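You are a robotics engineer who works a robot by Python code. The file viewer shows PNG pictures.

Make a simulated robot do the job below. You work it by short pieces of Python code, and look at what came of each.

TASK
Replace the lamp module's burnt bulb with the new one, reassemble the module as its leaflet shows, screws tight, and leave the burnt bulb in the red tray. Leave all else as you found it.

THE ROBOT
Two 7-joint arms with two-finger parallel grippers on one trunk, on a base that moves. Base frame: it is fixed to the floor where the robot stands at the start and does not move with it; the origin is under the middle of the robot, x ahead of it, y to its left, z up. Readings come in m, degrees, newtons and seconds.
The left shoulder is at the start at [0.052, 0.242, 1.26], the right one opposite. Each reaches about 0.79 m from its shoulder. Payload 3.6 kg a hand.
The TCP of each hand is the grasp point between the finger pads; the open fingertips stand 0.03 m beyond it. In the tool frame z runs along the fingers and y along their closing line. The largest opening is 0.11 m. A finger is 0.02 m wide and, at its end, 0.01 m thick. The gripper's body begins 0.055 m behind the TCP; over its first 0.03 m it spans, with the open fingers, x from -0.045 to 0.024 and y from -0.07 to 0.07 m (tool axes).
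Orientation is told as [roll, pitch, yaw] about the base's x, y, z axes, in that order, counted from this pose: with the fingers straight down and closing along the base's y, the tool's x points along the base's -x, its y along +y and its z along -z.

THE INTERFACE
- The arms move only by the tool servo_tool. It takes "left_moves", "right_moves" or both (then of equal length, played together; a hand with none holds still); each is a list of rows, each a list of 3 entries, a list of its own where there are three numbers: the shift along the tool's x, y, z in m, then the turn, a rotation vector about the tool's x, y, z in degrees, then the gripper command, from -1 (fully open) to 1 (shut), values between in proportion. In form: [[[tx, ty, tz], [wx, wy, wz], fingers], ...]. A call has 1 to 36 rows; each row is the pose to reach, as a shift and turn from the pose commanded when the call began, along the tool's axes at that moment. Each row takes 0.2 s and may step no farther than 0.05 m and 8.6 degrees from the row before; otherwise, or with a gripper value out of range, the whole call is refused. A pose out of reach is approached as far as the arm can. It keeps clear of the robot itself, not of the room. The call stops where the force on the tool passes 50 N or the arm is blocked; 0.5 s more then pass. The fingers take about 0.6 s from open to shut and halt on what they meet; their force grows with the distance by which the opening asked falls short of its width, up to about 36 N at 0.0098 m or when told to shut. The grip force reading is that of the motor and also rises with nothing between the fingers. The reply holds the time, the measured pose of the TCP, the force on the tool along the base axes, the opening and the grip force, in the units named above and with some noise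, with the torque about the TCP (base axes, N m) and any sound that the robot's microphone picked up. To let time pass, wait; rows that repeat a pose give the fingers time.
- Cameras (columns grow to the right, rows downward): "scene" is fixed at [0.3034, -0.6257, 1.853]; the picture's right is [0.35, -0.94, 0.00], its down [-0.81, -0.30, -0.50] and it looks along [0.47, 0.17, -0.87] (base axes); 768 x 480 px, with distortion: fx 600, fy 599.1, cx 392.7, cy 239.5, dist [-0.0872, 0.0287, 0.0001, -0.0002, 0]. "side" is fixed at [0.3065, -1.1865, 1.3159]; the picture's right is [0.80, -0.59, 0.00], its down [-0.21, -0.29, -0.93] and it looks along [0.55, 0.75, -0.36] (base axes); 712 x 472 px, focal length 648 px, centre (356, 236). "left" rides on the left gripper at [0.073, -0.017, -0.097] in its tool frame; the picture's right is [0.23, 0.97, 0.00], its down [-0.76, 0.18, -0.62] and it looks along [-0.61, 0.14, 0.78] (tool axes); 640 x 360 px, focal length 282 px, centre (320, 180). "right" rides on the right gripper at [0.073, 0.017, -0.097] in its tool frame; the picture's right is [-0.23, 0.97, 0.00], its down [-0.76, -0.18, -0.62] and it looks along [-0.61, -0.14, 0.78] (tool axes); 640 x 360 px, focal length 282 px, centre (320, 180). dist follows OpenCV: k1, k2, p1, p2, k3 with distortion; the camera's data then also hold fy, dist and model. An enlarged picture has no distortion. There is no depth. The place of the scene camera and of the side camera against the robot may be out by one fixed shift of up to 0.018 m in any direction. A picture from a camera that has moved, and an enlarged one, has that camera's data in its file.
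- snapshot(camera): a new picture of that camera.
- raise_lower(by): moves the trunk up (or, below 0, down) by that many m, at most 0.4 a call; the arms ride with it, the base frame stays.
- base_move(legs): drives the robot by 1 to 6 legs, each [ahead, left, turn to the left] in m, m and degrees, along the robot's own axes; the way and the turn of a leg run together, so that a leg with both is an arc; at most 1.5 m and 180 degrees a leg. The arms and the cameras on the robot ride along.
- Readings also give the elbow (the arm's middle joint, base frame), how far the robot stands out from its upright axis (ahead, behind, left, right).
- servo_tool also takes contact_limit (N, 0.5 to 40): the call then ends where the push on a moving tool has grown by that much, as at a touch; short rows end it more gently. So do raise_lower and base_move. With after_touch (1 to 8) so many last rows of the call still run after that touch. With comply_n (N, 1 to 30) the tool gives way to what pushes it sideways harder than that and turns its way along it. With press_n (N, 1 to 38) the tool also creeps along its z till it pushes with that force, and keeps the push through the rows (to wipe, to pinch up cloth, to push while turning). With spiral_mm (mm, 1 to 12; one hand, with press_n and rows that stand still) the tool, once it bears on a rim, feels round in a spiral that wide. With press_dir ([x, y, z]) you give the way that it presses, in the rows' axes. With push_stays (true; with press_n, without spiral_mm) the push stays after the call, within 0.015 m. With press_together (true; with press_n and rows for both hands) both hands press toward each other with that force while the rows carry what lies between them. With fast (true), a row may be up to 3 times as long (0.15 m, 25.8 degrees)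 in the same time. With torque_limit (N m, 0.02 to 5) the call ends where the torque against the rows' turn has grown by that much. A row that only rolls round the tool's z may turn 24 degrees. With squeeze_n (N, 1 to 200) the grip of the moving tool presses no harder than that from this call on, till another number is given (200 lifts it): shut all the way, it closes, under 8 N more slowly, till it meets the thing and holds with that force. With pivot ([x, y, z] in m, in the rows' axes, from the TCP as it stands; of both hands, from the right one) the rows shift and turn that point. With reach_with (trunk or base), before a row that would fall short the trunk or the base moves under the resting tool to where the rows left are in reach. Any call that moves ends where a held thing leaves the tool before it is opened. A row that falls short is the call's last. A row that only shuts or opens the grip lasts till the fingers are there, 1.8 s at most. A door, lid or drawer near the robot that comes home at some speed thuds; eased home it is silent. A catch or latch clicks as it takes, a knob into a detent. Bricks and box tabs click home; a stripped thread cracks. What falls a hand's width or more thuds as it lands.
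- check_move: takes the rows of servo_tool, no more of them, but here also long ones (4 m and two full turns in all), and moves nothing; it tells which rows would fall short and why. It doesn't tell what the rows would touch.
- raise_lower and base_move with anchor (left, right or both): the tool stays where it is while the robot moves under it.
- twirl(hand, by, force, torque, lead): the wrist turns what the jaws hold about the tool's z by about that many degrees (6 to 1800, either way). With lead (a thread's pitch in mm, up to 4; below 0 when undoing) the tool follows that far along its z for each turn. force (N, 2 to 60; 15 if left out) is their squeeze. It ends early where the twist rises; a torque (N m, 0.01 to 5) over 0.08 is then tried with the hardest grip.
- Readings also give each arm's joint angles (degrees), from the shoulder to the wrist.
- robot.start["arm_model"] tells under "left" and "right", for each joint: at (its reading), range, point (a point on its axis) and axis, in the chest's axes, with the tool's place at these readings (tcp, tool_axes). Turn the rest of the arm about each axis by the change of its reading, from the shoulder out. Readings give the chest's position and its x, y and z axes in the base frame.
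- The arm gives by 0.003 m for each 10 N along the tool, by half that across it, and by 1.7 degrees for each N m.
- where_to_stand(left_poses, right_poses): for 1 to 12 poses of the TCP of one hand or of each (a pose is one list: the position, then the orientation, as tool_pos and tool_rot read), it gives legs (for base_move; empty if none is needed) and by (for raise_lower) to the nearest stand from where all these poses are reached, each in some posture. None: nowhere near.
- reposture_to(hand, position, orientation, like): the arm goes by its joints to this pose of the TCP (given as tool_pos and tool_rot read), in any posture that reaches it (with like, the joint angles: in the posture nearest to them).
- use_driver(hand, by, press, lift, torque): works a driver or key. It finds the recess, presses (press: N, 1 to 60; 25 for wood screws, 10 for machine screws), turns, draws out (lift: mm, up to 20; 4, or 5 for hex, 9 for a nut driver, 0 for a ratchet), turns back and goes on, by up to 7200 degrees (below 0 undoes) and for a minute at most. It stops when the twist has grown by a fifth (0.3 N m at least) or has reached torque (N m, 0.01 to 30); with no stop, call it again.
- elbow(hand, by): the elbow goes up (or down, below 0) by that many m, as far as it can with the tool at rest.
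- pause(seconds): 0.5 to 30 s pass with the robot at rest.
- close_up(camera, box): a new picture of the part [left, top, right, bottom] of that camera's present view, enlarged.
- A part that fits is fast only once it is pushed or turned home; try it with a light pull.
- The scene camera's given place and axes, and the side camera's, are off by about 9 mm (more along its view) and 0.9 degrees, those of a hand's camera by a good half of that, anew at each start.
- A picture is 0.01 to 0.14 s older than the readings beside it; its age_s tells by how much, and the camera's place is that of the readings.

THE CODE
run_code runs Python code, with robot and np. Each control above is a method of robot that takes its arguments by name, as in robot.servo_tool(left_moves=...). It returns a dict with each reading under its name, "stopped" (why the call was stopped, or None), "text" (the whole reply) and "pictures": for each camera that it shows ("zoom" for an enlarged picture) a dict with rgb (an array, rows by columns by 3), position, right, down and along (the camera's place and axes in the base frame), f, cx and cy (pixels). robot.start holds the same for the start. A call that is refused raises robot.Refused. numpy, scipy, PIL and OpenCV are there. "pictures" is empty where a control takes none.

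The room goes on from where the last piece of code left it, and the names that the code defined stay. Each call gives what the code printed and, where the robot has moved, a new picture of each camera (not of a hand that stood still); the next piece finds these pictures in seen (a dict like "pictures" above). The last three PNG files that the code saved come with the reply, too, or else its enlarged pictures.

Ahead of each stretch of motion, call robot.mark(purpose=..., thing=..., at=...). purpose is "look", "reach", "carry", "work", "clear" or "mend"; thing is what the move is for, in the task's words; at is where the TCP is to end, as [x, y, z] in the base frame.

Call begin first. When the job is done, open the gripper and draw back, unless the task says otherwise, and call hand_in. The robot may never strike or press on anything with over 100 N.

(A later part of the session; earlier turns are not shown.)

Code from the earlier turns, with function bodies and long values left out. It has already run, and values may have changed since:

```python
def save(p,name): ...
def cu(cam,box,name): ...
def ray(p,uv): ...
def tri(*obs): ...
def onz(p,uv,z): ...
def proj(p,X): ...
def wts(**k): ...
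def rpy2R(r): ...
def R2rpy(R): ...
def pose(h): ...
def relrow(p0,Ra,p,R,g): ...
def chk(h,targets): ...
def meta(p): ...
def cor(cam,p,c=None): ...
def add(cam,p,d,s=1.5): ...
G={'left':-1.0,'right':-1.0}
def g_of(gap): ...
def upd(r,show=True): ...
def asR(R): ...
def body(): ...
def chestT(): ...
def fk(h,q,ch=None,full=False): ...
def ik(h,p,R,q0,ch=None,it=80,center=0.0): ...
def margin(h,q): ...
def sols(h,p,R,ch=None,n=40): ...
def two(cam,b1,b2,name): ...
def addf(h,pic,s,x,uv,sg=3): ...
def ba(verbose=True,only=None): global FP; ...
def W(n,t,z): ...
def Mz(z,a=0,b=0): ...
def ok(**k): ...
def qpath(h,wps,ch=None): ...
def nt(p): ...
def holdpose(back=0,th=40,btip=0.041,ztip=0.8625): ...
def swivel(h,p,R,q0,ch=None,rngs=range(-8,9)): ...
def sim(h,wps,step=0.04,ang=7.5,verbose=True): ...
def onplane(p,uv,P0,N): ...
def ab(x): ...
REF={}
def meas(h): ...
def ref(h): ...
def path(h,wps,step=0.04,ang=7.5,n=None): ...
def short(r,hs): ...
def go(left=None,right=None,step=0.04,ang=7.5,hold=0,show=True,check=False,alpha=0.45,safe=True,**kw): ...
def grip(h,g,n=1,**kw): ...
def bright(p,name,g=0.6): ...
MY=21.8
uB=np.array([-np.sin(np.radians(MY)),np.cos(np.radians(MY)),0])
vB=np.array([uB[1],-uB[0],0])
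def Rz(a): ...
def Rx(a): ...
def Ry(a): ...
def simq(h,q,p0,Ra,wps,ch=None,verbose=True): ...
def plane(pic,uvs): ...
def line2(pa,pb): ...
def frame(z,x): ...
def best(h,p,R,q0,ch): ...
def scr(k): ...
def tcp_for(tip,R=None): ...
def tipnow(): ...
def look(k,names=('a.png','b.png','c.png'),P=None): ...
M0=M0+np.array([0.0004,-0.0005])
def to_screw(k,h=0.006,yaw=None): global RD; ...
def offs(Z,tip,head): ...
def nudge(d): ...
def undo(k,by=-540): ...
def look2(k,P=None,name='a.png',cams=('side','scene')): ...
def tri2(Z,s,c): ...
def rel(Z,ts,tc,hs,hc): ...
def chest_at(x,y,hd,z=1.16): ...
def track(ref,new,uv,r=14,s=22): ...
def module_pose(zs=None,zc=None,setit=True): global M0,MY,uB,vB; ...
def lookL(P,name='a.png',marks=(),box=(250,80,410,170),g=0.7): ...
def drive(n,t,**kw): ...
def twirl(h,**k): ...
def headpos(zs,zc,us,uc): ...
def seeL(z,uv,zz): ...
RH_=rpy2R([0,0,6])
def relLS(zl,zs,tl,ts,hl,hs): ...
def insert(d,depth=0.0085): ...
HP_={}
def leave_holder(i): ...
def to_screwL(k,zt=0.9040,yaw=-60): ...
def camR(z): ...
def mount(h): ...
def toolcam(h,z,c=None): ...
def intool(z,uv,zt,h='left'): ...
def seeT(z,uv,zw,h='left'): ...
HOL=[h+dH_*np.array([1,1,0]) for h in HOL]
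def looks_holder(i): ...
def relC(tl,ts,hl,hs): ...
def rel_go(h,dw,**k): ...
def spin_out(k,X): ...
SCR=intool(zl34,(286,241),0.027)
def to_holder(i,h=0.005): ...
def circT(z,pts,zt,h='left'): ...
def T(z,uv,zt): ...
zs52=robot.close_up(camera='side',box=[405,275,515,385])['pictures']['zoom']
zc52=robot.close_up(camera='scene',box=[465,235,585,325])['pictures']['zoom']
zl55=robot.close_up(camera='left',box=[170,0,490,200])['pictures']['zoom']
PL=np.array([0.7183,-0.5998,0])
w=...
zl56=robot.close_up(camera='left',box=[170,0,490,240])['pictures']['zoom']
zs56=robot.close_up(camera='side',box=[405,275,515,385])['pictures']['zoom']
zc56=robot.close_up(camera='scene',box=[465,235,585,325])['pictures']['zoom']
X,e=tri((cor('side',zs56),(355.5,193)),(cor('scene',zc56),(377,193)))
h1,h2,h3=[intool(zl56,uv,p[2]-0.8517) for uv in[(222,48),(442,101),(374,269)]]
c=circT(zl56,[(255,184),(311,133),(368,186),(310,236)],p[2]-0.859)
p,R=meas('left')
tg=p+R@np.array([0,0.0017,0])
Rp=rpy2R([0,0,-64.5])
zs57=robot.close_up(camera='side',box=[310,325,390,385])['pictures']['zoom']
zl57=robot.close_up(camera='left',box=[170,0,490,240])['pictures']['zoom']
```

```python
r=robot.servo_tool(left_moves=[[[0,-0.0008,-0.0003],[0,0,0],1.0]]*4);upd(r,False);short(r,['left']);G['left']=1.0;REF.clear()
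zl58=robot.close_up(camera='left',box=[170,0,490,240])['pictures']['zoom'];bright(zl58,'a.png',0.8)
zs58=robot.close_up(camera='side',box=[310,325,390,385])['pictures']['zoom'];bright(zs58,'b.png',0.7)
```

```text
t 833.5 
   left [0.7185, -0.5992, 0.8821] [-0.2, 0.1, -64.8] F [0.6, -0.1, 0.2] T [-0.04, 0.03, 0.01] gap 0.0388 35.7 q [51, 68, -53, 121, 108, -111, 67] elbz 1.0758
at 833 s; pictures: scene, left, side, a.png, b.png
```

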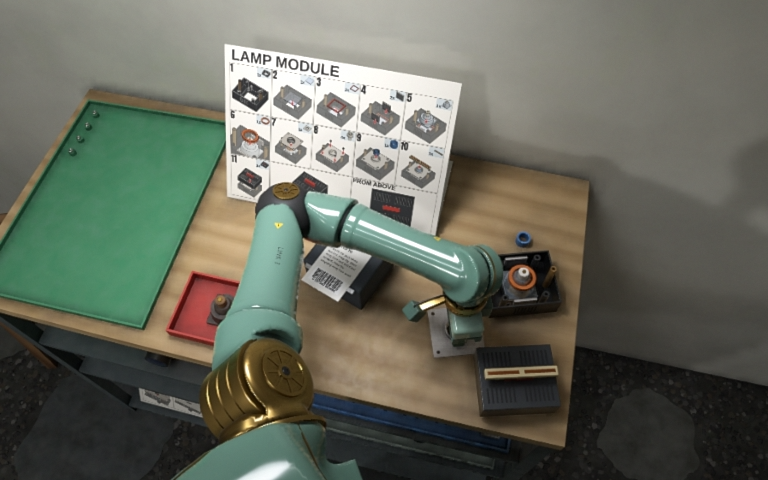

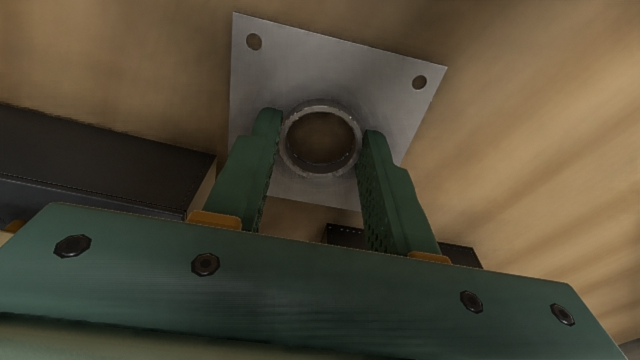

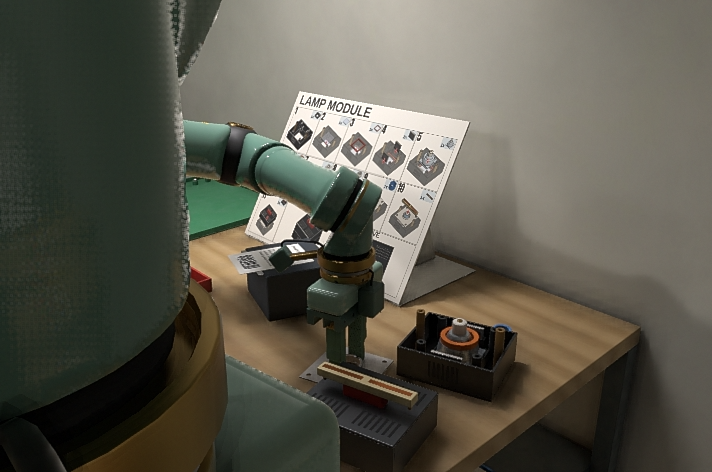

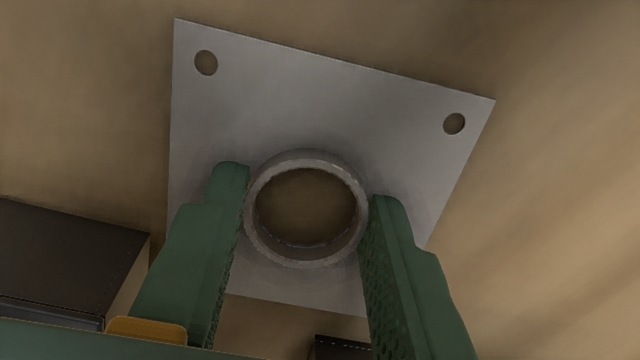

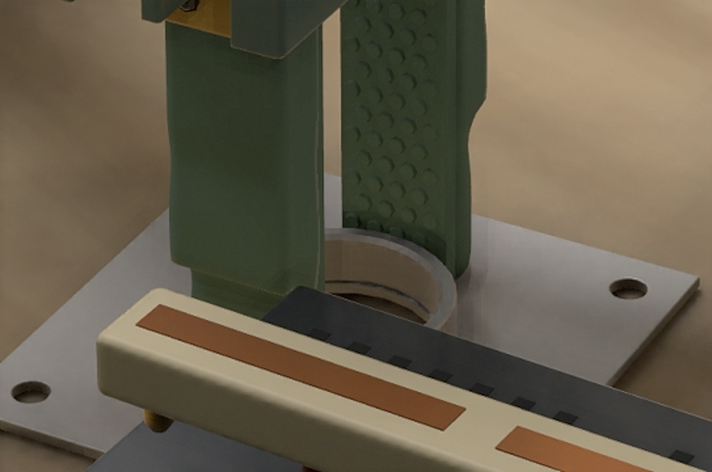

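```python
robot.mark(purpose='carry',thing='plate',at=[float(M0[0]),float(M0[1]),0.929])
r=rel_go('left',[[0,0,0.03]],step=0.008)
zl59=robot.close_up(camera='left',box=[170,0,490,240])['pictures']['zoom'];bright(zl59,'a.png',0.8)
for uv in[(206,62),(454,123),(305,166)]:
    print(uv,track(zl58,zl59,uv))
```

```text
t 834.8 
   left [0.7189, -0.5987, 0.9136] [-0.2, 0.1, -64.8] F [-0.3, -0.3, 0.2] T [-0.03, -0.03, 0.01] gap 0.0388 35.4 q [56, 69, -53, 122, 114, -115, 70] elbz 1.0893
(206, 62) (array([206.1156,  61.8087]), np.float32(0.950389))
(454, 123) (array([454.1944, 123.1539]), np.float32(0.9017102))
(305, 166) (array([304.8488, 165.9917]), np.float32(0.98610115))
at 835 s; pictures: scene, left, side, a.png
```

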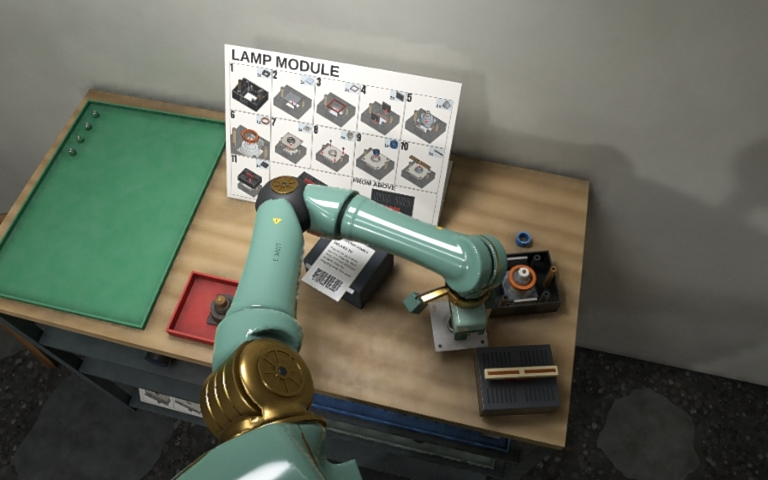

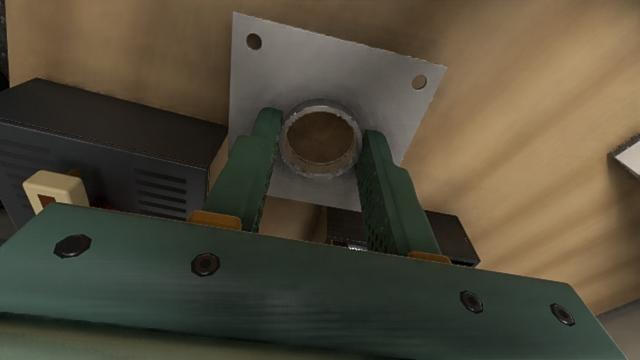

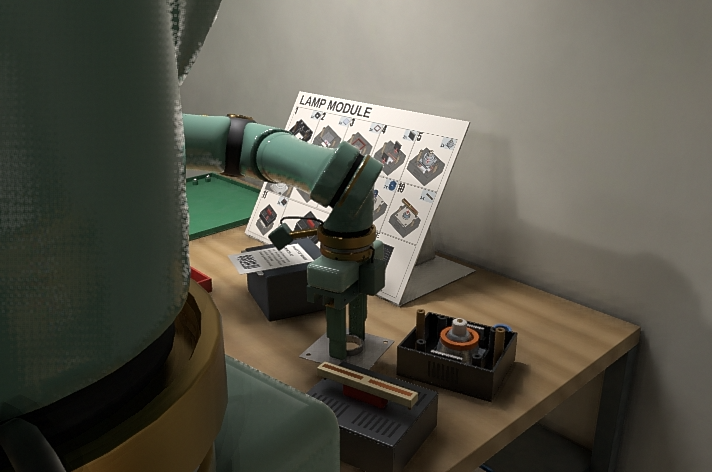

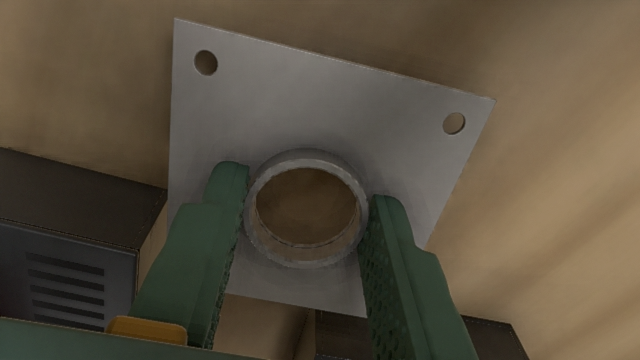

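```python
for zt in(0.029,0.030,0.031):
    h1,h2=[intool(zl59,uv,zt) for uv in[(206,62),(454,123)]]
    print(zt,h1,h2,np.linalg.norm(h1-h2),np.degrees(np.arctan2(*(h2-h1)[:2])))
cP=circT(zl59,[(244,213),(306,158),(369,214),(306,268)],0.0228)
p,R=meas('left');REF['left']=(p,R)
h1,h2=[intool(zl59,uv,0.030) for uv in[(206,62),(454,123)]];dy=np.degrees(np.arctan2(*(h2-h1)[:2]))
Rp=rpy2R([0,0,MY-90-dy])
tg=np.r_[M0,0]-Rp@np.r_[cP[:2],0]
w=[(np.r_[p[:2],0.945],Rp,None),(np.r_[p[:2]+0.15*(tg-p)[:2],0.964],Rp,None),(np.r_[p[:2]+0.9*(tg-p)[:2],0.966],Rp,None),(np.r_[tg[:2],0.964],Rp,None),(np.r_[tg[:2],0.956],Rp,None)]
r=go(left=w,step=0.012)
zl60=robot.close_up(camera='left',box=[170,0,490,240])['pictures']['zoom'];bright(zl60,'a.png',0.7)
zs60=robot.close_up(camera='side',box=[395,295,525,385])['pictures']['zoom'];bright(zs60,'b.png',0.7)
zc60=robot.close_up(camera='scene',box=[465,235,585,325])['pictures']['zoom'];bright(zc60,'c.png',0.7)
```

```text
0.029 [ 0.0369 -0.036   0.029 ] [0.0371 0.0351 0.029 ] 0.07112698784474238 0.21472691946172393
0.03 [ 0.0366 -0.0362  0.03  ] [0.0369 0.0356 0.03  ] 0.07170745099855089 0.21472691946173167
0.031 [ 0.0363 -0.0363  0.031 ] [0.0366 0.036  0.031 ] 0.07228791415235937 0.21472691946172828
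circle centre in tool [-0.0002  0.0003] dia 0.0401
t 838.6 
   left [0.8358, -0.6822, 0.9575] [0.2, 0.1, -65.3] F [0.1, 0.3, -0.2] T [-0.02, 0.04, -0.01] gap 0.0388 36.2 q [71, 50, -51, 87, 119, -132, 59] elbz 1.0847
at 839 s; pictures: scene, left, side, a.png, b.png, c.png
```

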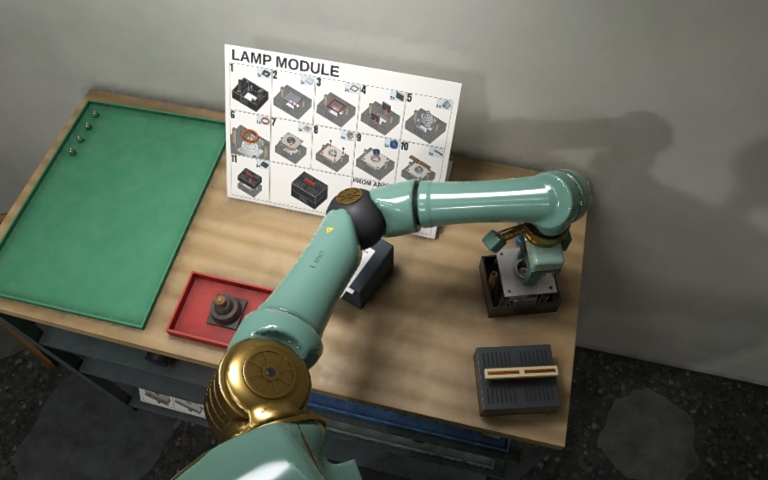

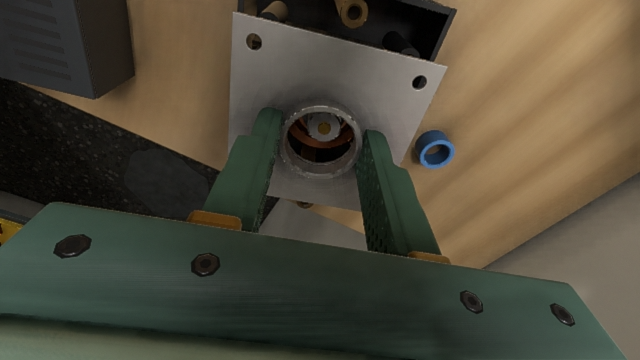

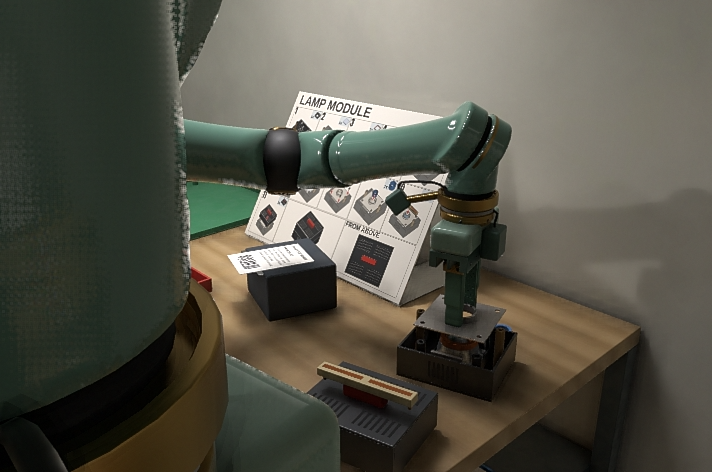

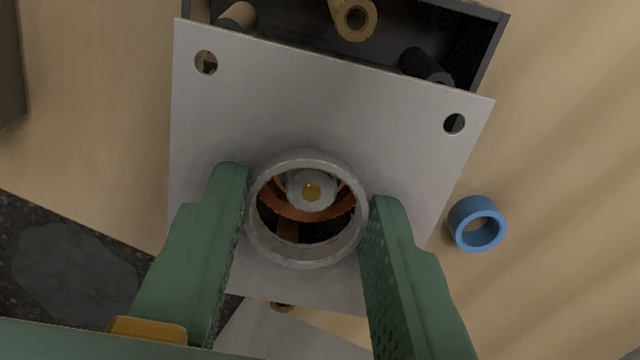

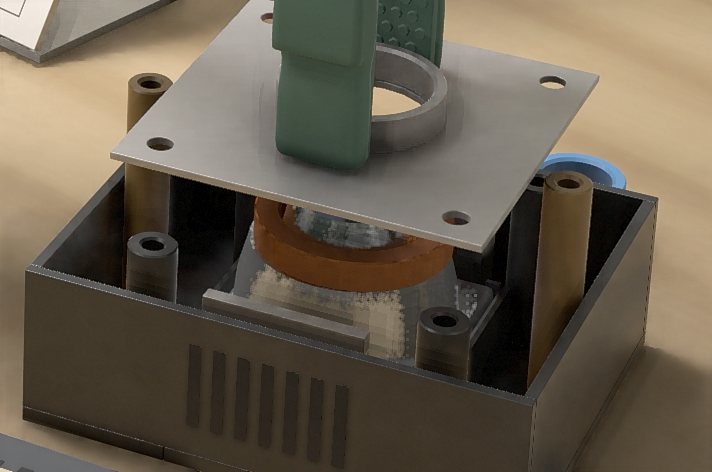

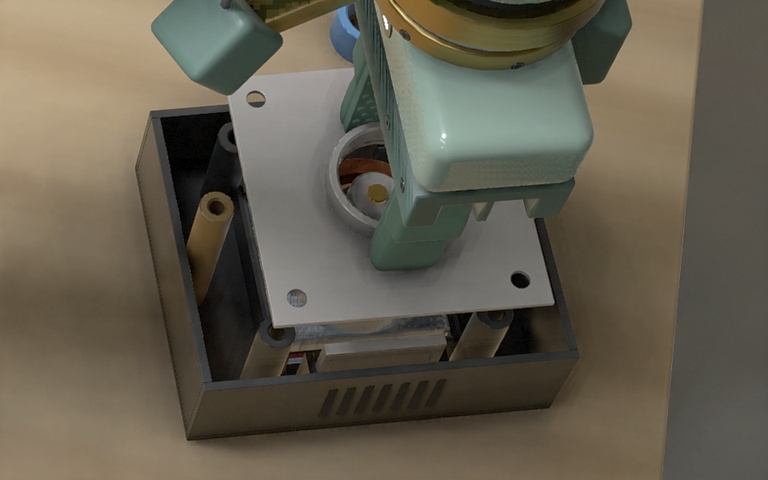

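```python
S=cor('side',zs60);C=cor('scene',zc60)
def cmp_plate(S,C,holes,bosses):
    H={};Bz={}
    for k,(a,b) in holes.items(): H[k],e=tri((S,a),(C,b));print('hole',k,ab(H[k]),e)
    for k,(a,b) in bosses.items(): Bz[k],e=tri((S,a),(C,b));print('boss',k,ab(Bz[k]),e)
    return H,Bz
H_,B_=cmp_plate(S,C,{'FL':((160,144),(297,297.5)),'FR':((456,217.5),(520,279))},{'FL':((152.5,244),(276,332)),'FR':((443,321),(494,313))})
print('BR hole',ab(onz(S,(553,82),H_['FR'][2])),'BL',ab(onz(C,(256,99),H_['FL'][2])))
p,R=meas('left')
print('contact',intool(zl60,(311.5,192),p[2]-0.9192),'post',intool(zl60,(355,20),p[2]-0.919),intool(zl60,(282,302),p[2]-0.919))
```

```text
hole FL [-0.0371  0.0346  0.9252] [0.0002, 0.0002]
hole FR [-0.0373 -0.0376  0.9251] [0.0002, 0.0002]
boss FL [-0.036   0.0363  0.897 ] [0.0, 0.0]
boss FR [-0.036  -0.036   0.8968] [0.0002, 0.0002]
BR hole [ 0.0354 -0.0379  0.9251] BL [0.0353 0.0341 0.9252]
contact [0.0013 0.0016 0.0383] post [0.0542 0.0008 0.0385] [-0.0519  0.0018  0.0385]
at 839 s; pictures: none, as the robot has not moved
```

```python
p,R=meas('left');REF['left']=(p,R)
tg=p+0.0011*vB+0.0015*uB
r=go(left=[(np.r_[tg[:2],0.953],None,None),(np.r_[tg[:2],0.934],None,None)],step=0.005,contact_limit=2)
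zl61=robot.close_up(camera='left',box=[170,0,490,240])['pictures']['zoom'];bright(zl61,'a.png',0.7)
zs61=robot.close_up(camera='side',box=[395,295,525,385])['pictures']['zoom'];bright(zs61,'b.png',0.7)
zc61=robot.close_up(camera='scene',box=[465,235,585,325])['pictures']['zoom'];bright(zc61,'c.png',0.7)
```

```text
t 840.2 
   left [0.8335, -0.6796, 0.9319] [0.2, 0.1, -65.3] F [0.3, 0.6, -1.3] T [0.02, -0.02, 0.0] gap 0.0388 35.9 q [67, 50, -50, 87, 115, -128, 56] elbz 1.0681
at 840 s; pictures: scene, left, side, a.png, b.png, c.png
```

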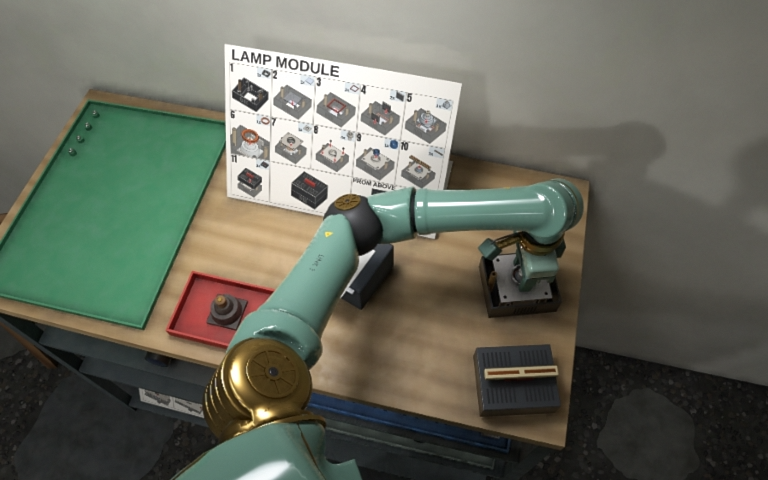

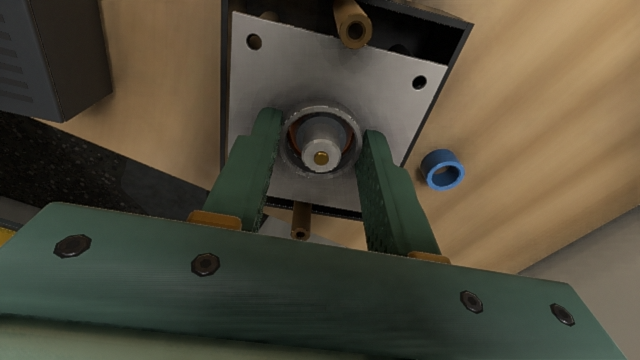

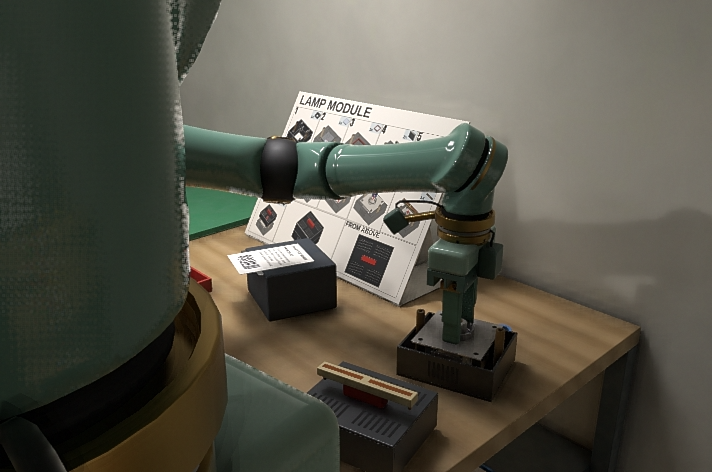

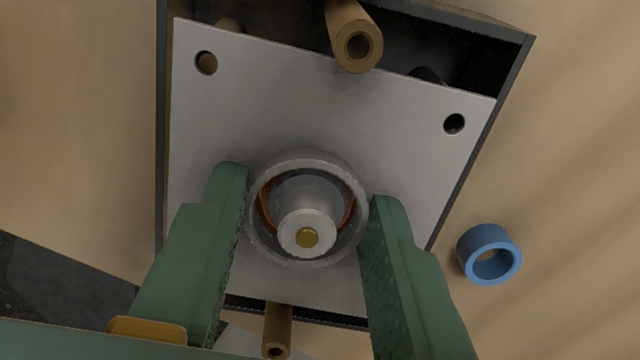

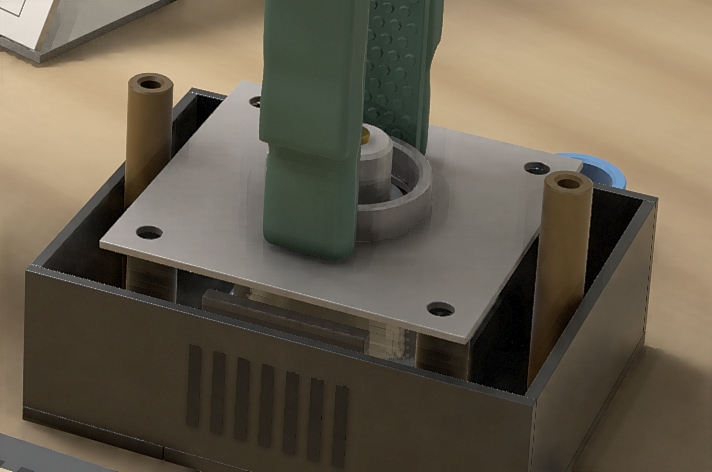

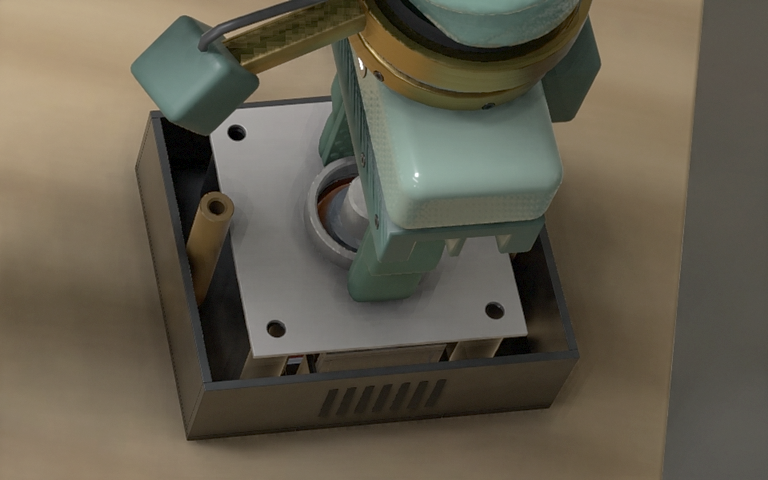

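```python
S=cor('side',zs61);C=cor('scene',zc61)
H_,_=cmp_plate(S,C,{'FL':((149,232.5),(276,328.5)),'FR':((440.5,309),(494.5,310.5))},{})
print('BR hole',ab(onz(S,(537,168.5),H_['FR'][2])),'BL',ab(onz(C,(236.5,132.5),H_['FL'][2])))
print('boss BR',ab(tri((cor('side',zs56),(502,234)),(cor('scene',zc56),(445.5,119.5)))[0]),'BL',ab(tri((cor('side',zs52),(280,180.5)),(cor('scene',zc52),(235,136.5)))[0]))
p,R=meas('left')
print('contact',intool(zl61,(306.5,237.5),p[2]-0.9192),'post',intool(zl61,(358,46),p[2]-0.919),intool(zl61,(275,352),p[2]-0.919))
```

```text
hole FL [-0.0363  0.037   0.9002] [0.0001, 0.0001]
hole FR [-0.0366 -0.0353  0.9   ] [0.0001, 0.0001]
BR hole [ 0.0363 -0.0355  0.9   ] BL [0.0364 0.0365 0.9002]
boss BR [ 0.0361 -0.0355  0.8968] BL [0.0368 0.0364 0.8964]
contact [-0.0008  0.0006  0.0127] post [ 0.0523 -0.0001  0.0129] [-0.0543  0.001   0.0129]
at 840 s; pictures: none, as the robot has not moved
```

```python
p,R=meas('left');REF['left']=(p,R)
tg=p+0.0002*vB-0.0003*uB
r=go(left=[(np.r_[tg[:2],0.9285],None,None)],step=0.001,contact_limit=2)
zs62=robot.close_up(camera='side',box=[395,295,525,385])['pictures']['zoom'];bright(zs62,'b.png',0.7)
zc62=robot.close_up(camera='scene',box=[485,245,565,310])['pictures']['zoom'];bright(zc62,'c.png',0.6)
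```

```text
t 841.5 STOP: stopped in row 4 (left hand): the force on the tool changed by as much as was asked; the commanded pose now li
   left [0.8352, -0.6789, 0.9303] [0.1, 0.1, -65.3] F [0.1, -0.1, 1.1] T [-0.01, 0.03, 0.02] gap 0.0388 36.3 q [67, 50, -50, 87, 115, -128, 56] elbz 1.0681
at 841 s; pictures: scene, side, b.png, c.png
```

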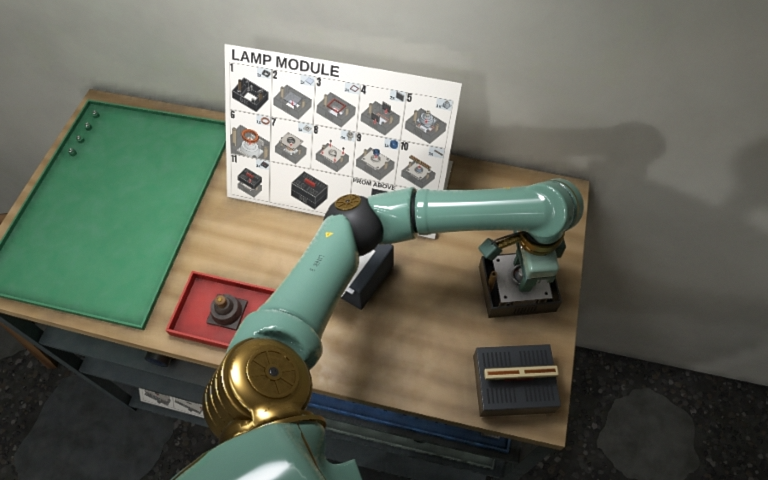

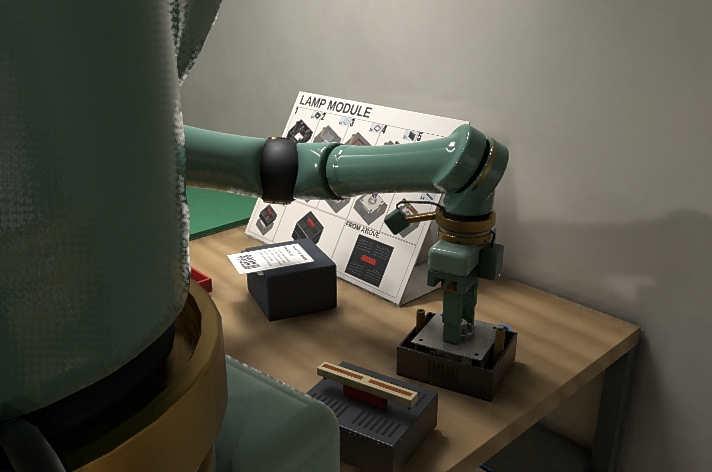

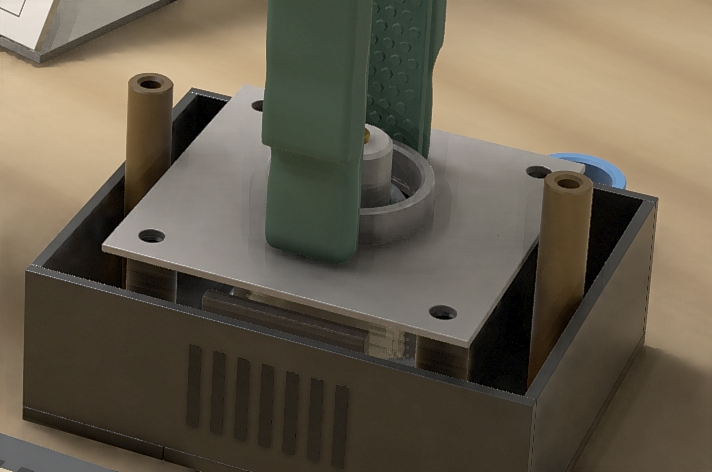

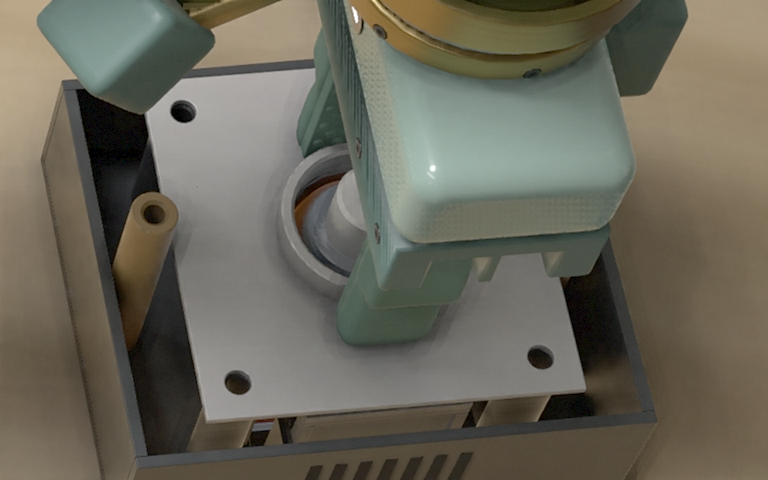

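```python
robot.mark(purpose='clear',thing='plate',at=[0.835,-0.68,0.99])
r=robot.servo_tool(left_moves=[[[0,0,-0.0006],[0,0,0],float(g_of(0.048))]]*3);upd(r,False);short(r,['left']);G['left']=float(g_of(0.048));REF.clear()
zs63=robot.close_up(camera='side',box=[395,295,525,385])['pictures']['zoom'];bright(zs63,'b.png',0.7)
print(HOL)
```

```text
t 842.4 
   left [0.834, -0.679, 0.9319] [0.1, 0.1, -65.3] F [-1.0, 0.4, 0.1] T [0.01, 0.0, -0.02] gap 0.0478 0.1 q [68, 50, -50, 87, 115, -128, 56] elbz 1.0681
[array([0.8211, 0.2769, 0.8626]), array([0.8569, 0.2813, 0.8623]), array([0.8925, 0.286 , 0.8625]), array([0.9285, 0.2905, 0.8623])]
at 842 s; pictures: scene, left, side, b.png
```

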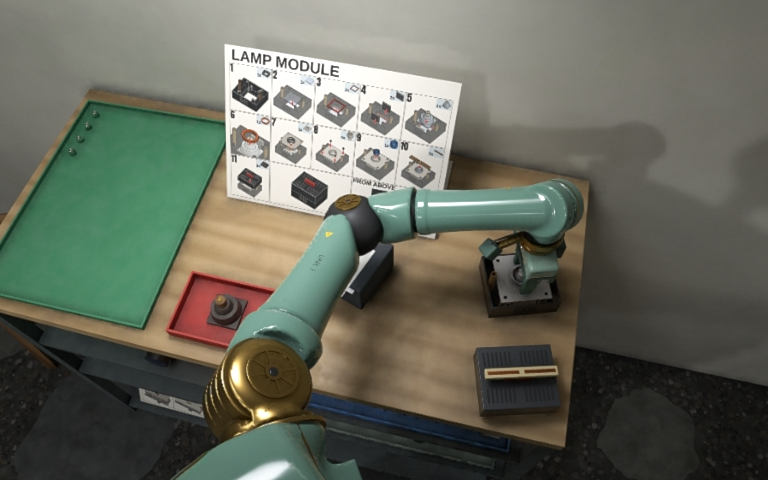

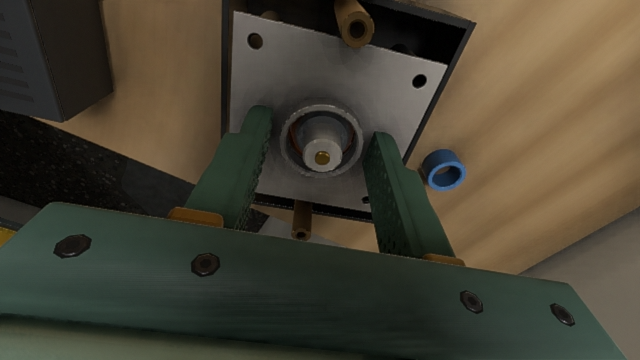

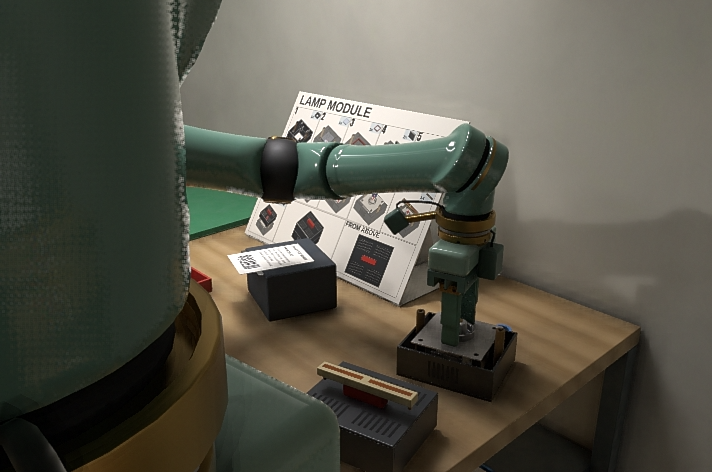

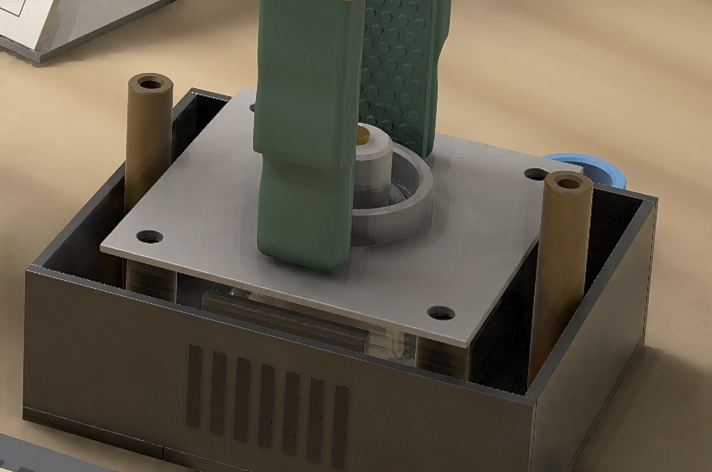

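```python
print(HP_, SCR, RH_)
p,R=meas('left');REF['left']=(p,R)
go(left=[(p+[0,0,0.03],None,None),(p+[-0.015,0.005,0.055],rpy2R([0,0,-58]),g_of(0.04)),(W(0.70,-0.64,0.995),RH_,g_of(0.019))],step=0.035)
zc64=robot.close_up(camera='scene',box=[485,245,565,310])['pictures']['zoom'];bright(zc64,'c.png',0.6)
zs64=robot.close_up(camera='side',box=[395,295,525,385])['pictures']['zoom'];bright(zs64,'b.png',0.7)
module_pose()
```

```text
{3: (array([0.9277, 0.2901, 0.8972]), array([-0.0012,  0.0018,  0.0252])), 2: (array([0.8936, 0.2839, 0.8954]), array([-0.0001,  0.0003,  0.0275])), 1: (array([0.8565, 0.2816, 0.8945]), array([-0.0006,  0.0003,  0.0252])), 0: (array([0.8228, 0.2769, 0.8956]), array([0.0003, 0.0004, 0.027 ]))} [0.0003 0.0004 0.027 ] [[-0.9945 -0.1045  0.    ]
 [-0.1045  0.9945  0.    ]
 [ 0.      0.     -1.    ]]
t 845.1 
   left [0.7653, -0.5628, 0.9951] [0.1, -0.2, 6.2] F [-0.1, 1.0, -0.3] T [0.04, 0.0, -0.01] gap 0.0195 0.0 q [80, 79, -65, 119, 130, -119, 134] elbz 1.1495
module [ 0.8346 -0.6808] yaw 25.13 moved [ 0.0001 -0.    ] n 6 res 0.0002
at 845 s; pictures: scene, left, side, c.png, b.png
```

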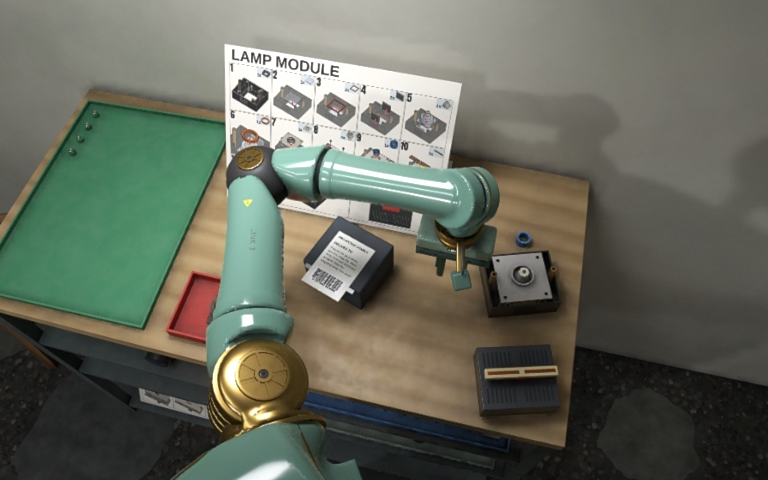

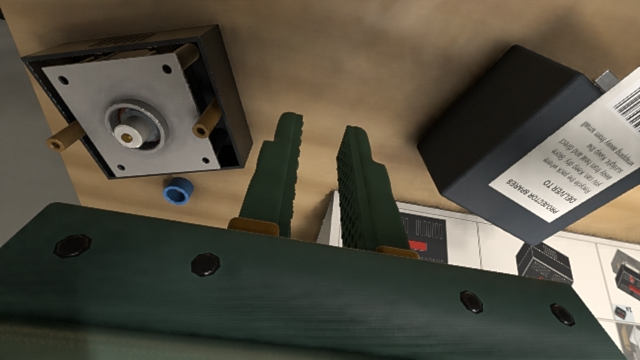

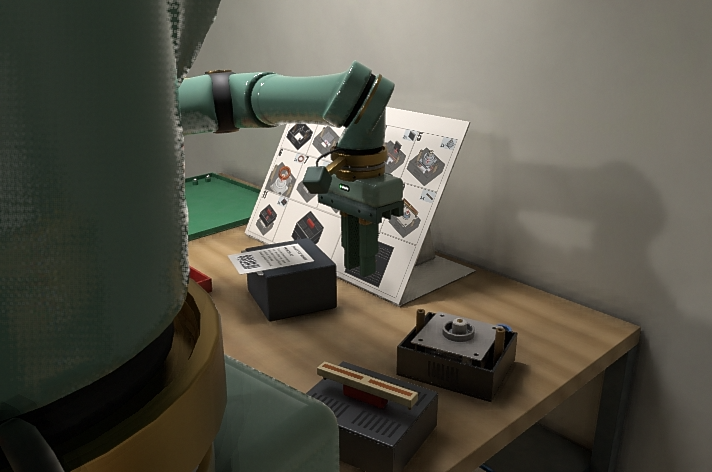

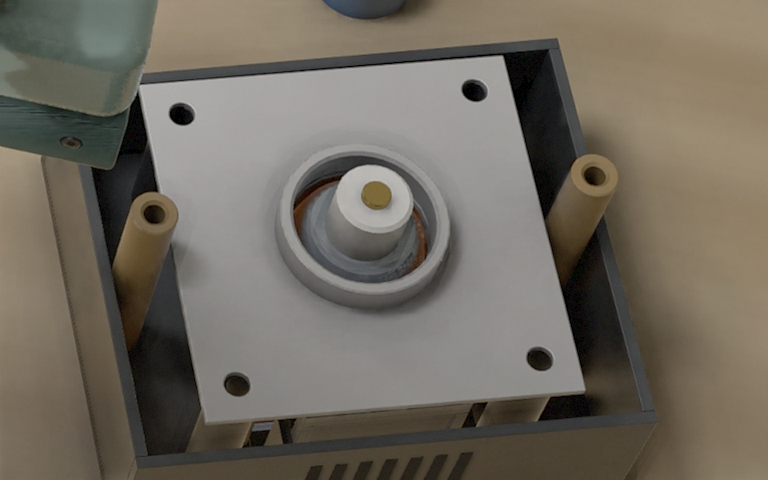

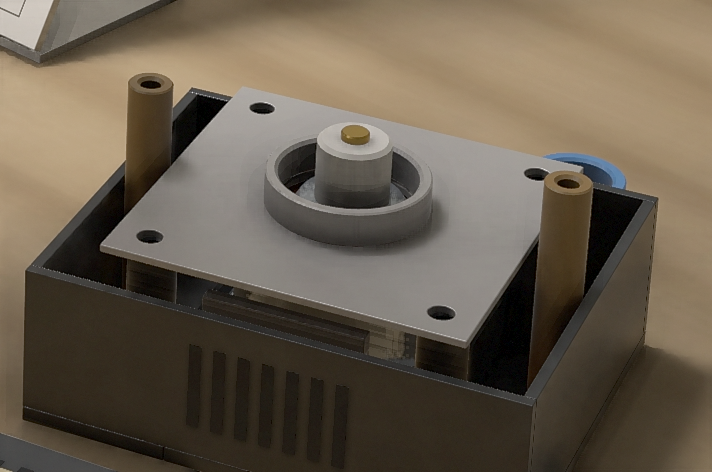

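```python
S=cor('side',zs64);C=cor('scene',zc64)
PH,_=cmp_plate(S,C,{'FL':((149.5,236.5),(237,384.5)),'FR':((441,313),(539.5,358.5)),'BL':((261.5,107.5),(181.5,114)),'BR':((536.5,174),(474.5,90))},{})
def fetch(i):
    P=HOL[i].copy();P[2]=0.8665
    robot.mark(purpose='reach',thing='screw in its holder',at=list(P+[0,0,0.028]))
    drive(0.155,0.0 if i>1 else -0.06)
    go(left=[(W(0.76,0.06,0.995),RH_,g_of(0.019)),(W(nt(P)[0]-0.003,0.185,0.965),None,None),(P+[0,0,0.050],None,None)],step=0.035,show=False)
    go(left=[(P+[0,0,0.036],None,None)],step=0.005)
    return P,lookL(P)
P,ZL=fetch(0)
```

```text
hole FL [-0.0366  0.0369  0.8993] [0.0001, 0.0001]
hole FR [-0.0367 -0.0355  0.8991] [0.0002, 0.0002]
hole BL [0.0357 0.0366 0.8992] [0.0001, 0.0001]
hole BR [ 0.0355 -0.0358  0.8991] [0.0002, 0.0002]
t 848.6 
   left [0.7137, -0.0776, 0.9947] [0.2, -0.2, 6.0] F [0.3, -0.2, 0.7] T [-0.02, 0.02, 0.0] gap 0.0195 0.1 q [80, 79, -65, 119, 130, -119, 134] elbz 1.1478
base n,t 0.149 -0.053 -48.2 1.1701
t 852.9 
   left [0.8209, 0.2769, 0.9021] [0.0, -0.1, 5.9] F [-0.2, 0.0, -0.6] T [-0.01, 0.02, 0.01] gap 0.0195 0.1 q [88, 112, -98, 84, 121, -85, 49] elbz 1.176
pred [279. 205.]
at 853 s; pictures: scene, right, left, side, a.png
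```

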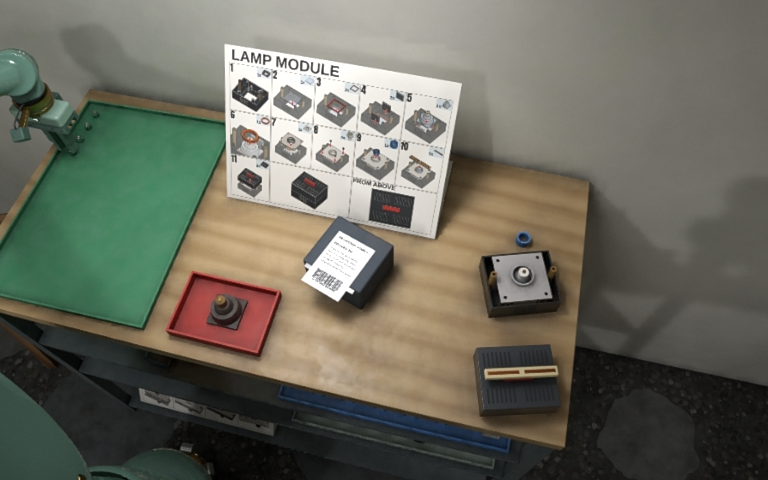

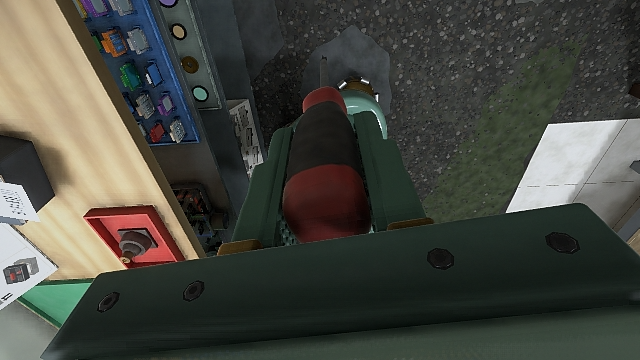

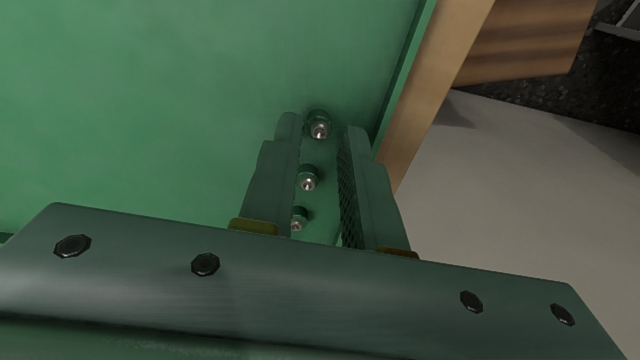

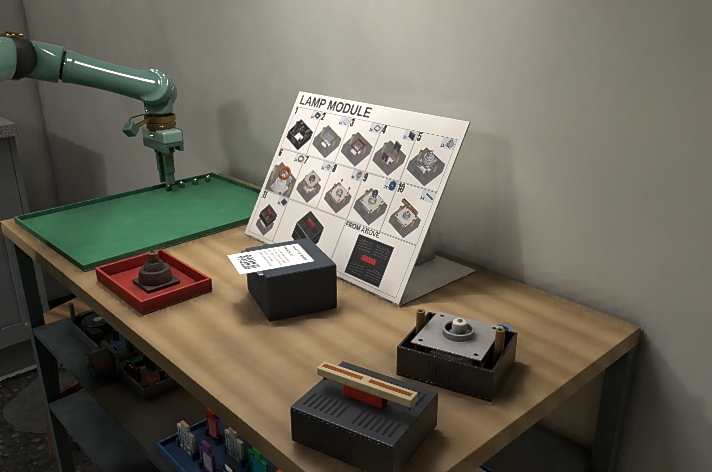

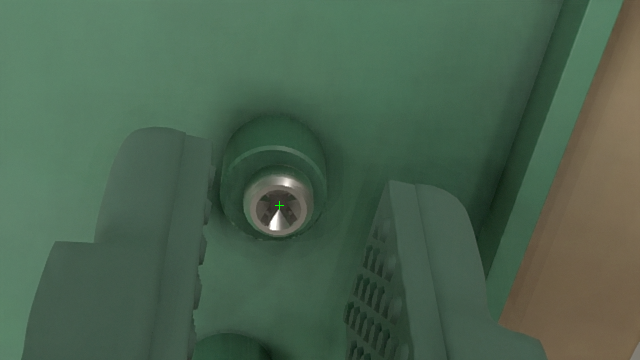

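```python
def take(uv):
    X=seeT(ZL,uv,0.8665);p,R=meas('left');REF['left']=(p,R)
    go(left=[([X[0],X[1],0.899],None,g_of(0.0135)),([X[0],X[1],0.8932],None,None)],step=0.0015,contact_limit=2)
    grip('left',1.0,2)
    return lookL(X)
ZL=take((278,211))
```

```text
in tool [-0.0006 -0.0005  0.0356]
t 854.6 
   left [0.8215, 0.2761, 0.8937] [0.0, 0.0, 5.9] F [0.2, -0.1, 0.7] T [0.0, -0.02, 0.01] gap 0.0131 0.1 q [88, 112, -100, 83, 120, -83, 48] elbz 1.1768
t 855.4 
   left [0.8215, 0.2763, 0.8937] [0.0, 0.0, 6.3] F [0.2, -1.6, 0.6] T [-0.07, 0.02, 0.22] gap 0.0119 35.4 q [88, 112, -100, 83, 120, -83, 48] elbz 1.1768
pred [284. 240.]
at 855 s; pictures: scene, left, side, a.png
```

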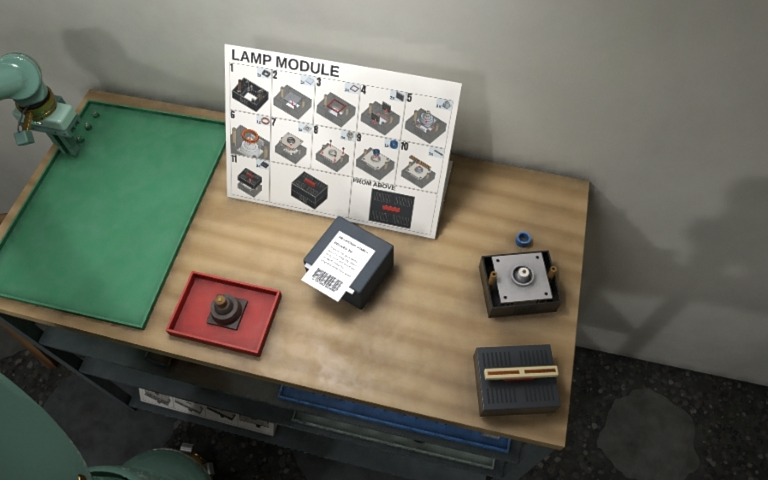

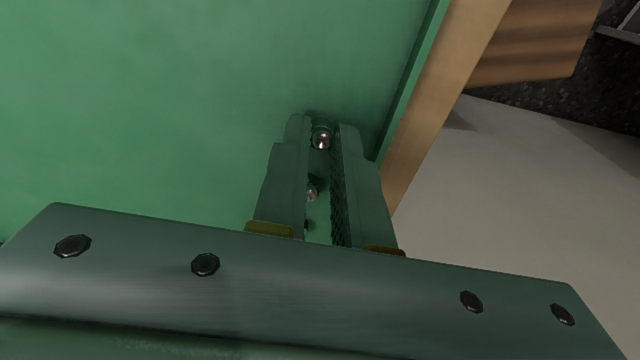

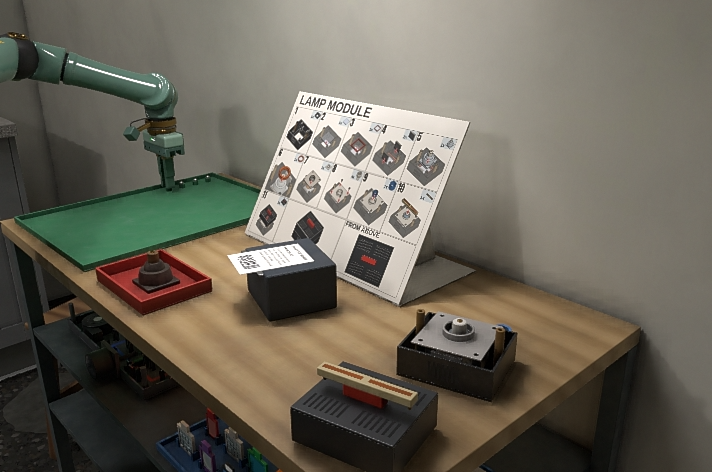

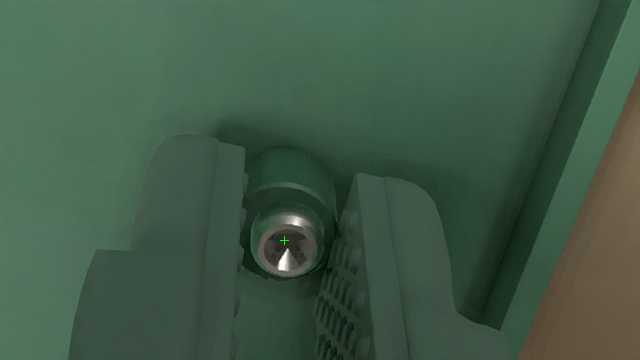

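```python
robot.mark(purpose='mend',thing='screw in its holder (grip the head, not the holder)',at=[0.8215,0.2763,0.8948])
r=robot.servo_tool(left_moves=[[[0,0,0],[0,0,0],float(g_of(0.016))],[[0,0.0003,-0.0011],[0,0,0],float(g_of(0.016))],[[0,0.0003,-0.0011],[0,0,0],float(g_of(0.016))],[[0,0.0003,-0.0011],[0,0,0],1.0],[[0,0.0003,-0.0011],[0,0,0],1.0]]);upd(r,False);short(r,['left']);G['left']=1.0;REF.clear()
ZL=lookL(P)
```

```text
t 856.8 
   left [0.8203, 0.2756, 0.8954] [0.1, -0.1, 5.8] F [0.3, 0.3, 0.9] T [-0.01, 0.03, -0.02] gap 0.0074 36.4 q [88, 112, -99, 83, 120, -83, 48] elbz 1.1789
pred [292. 239.]
at 857 s; pictures: scene, left, side, a.png
```

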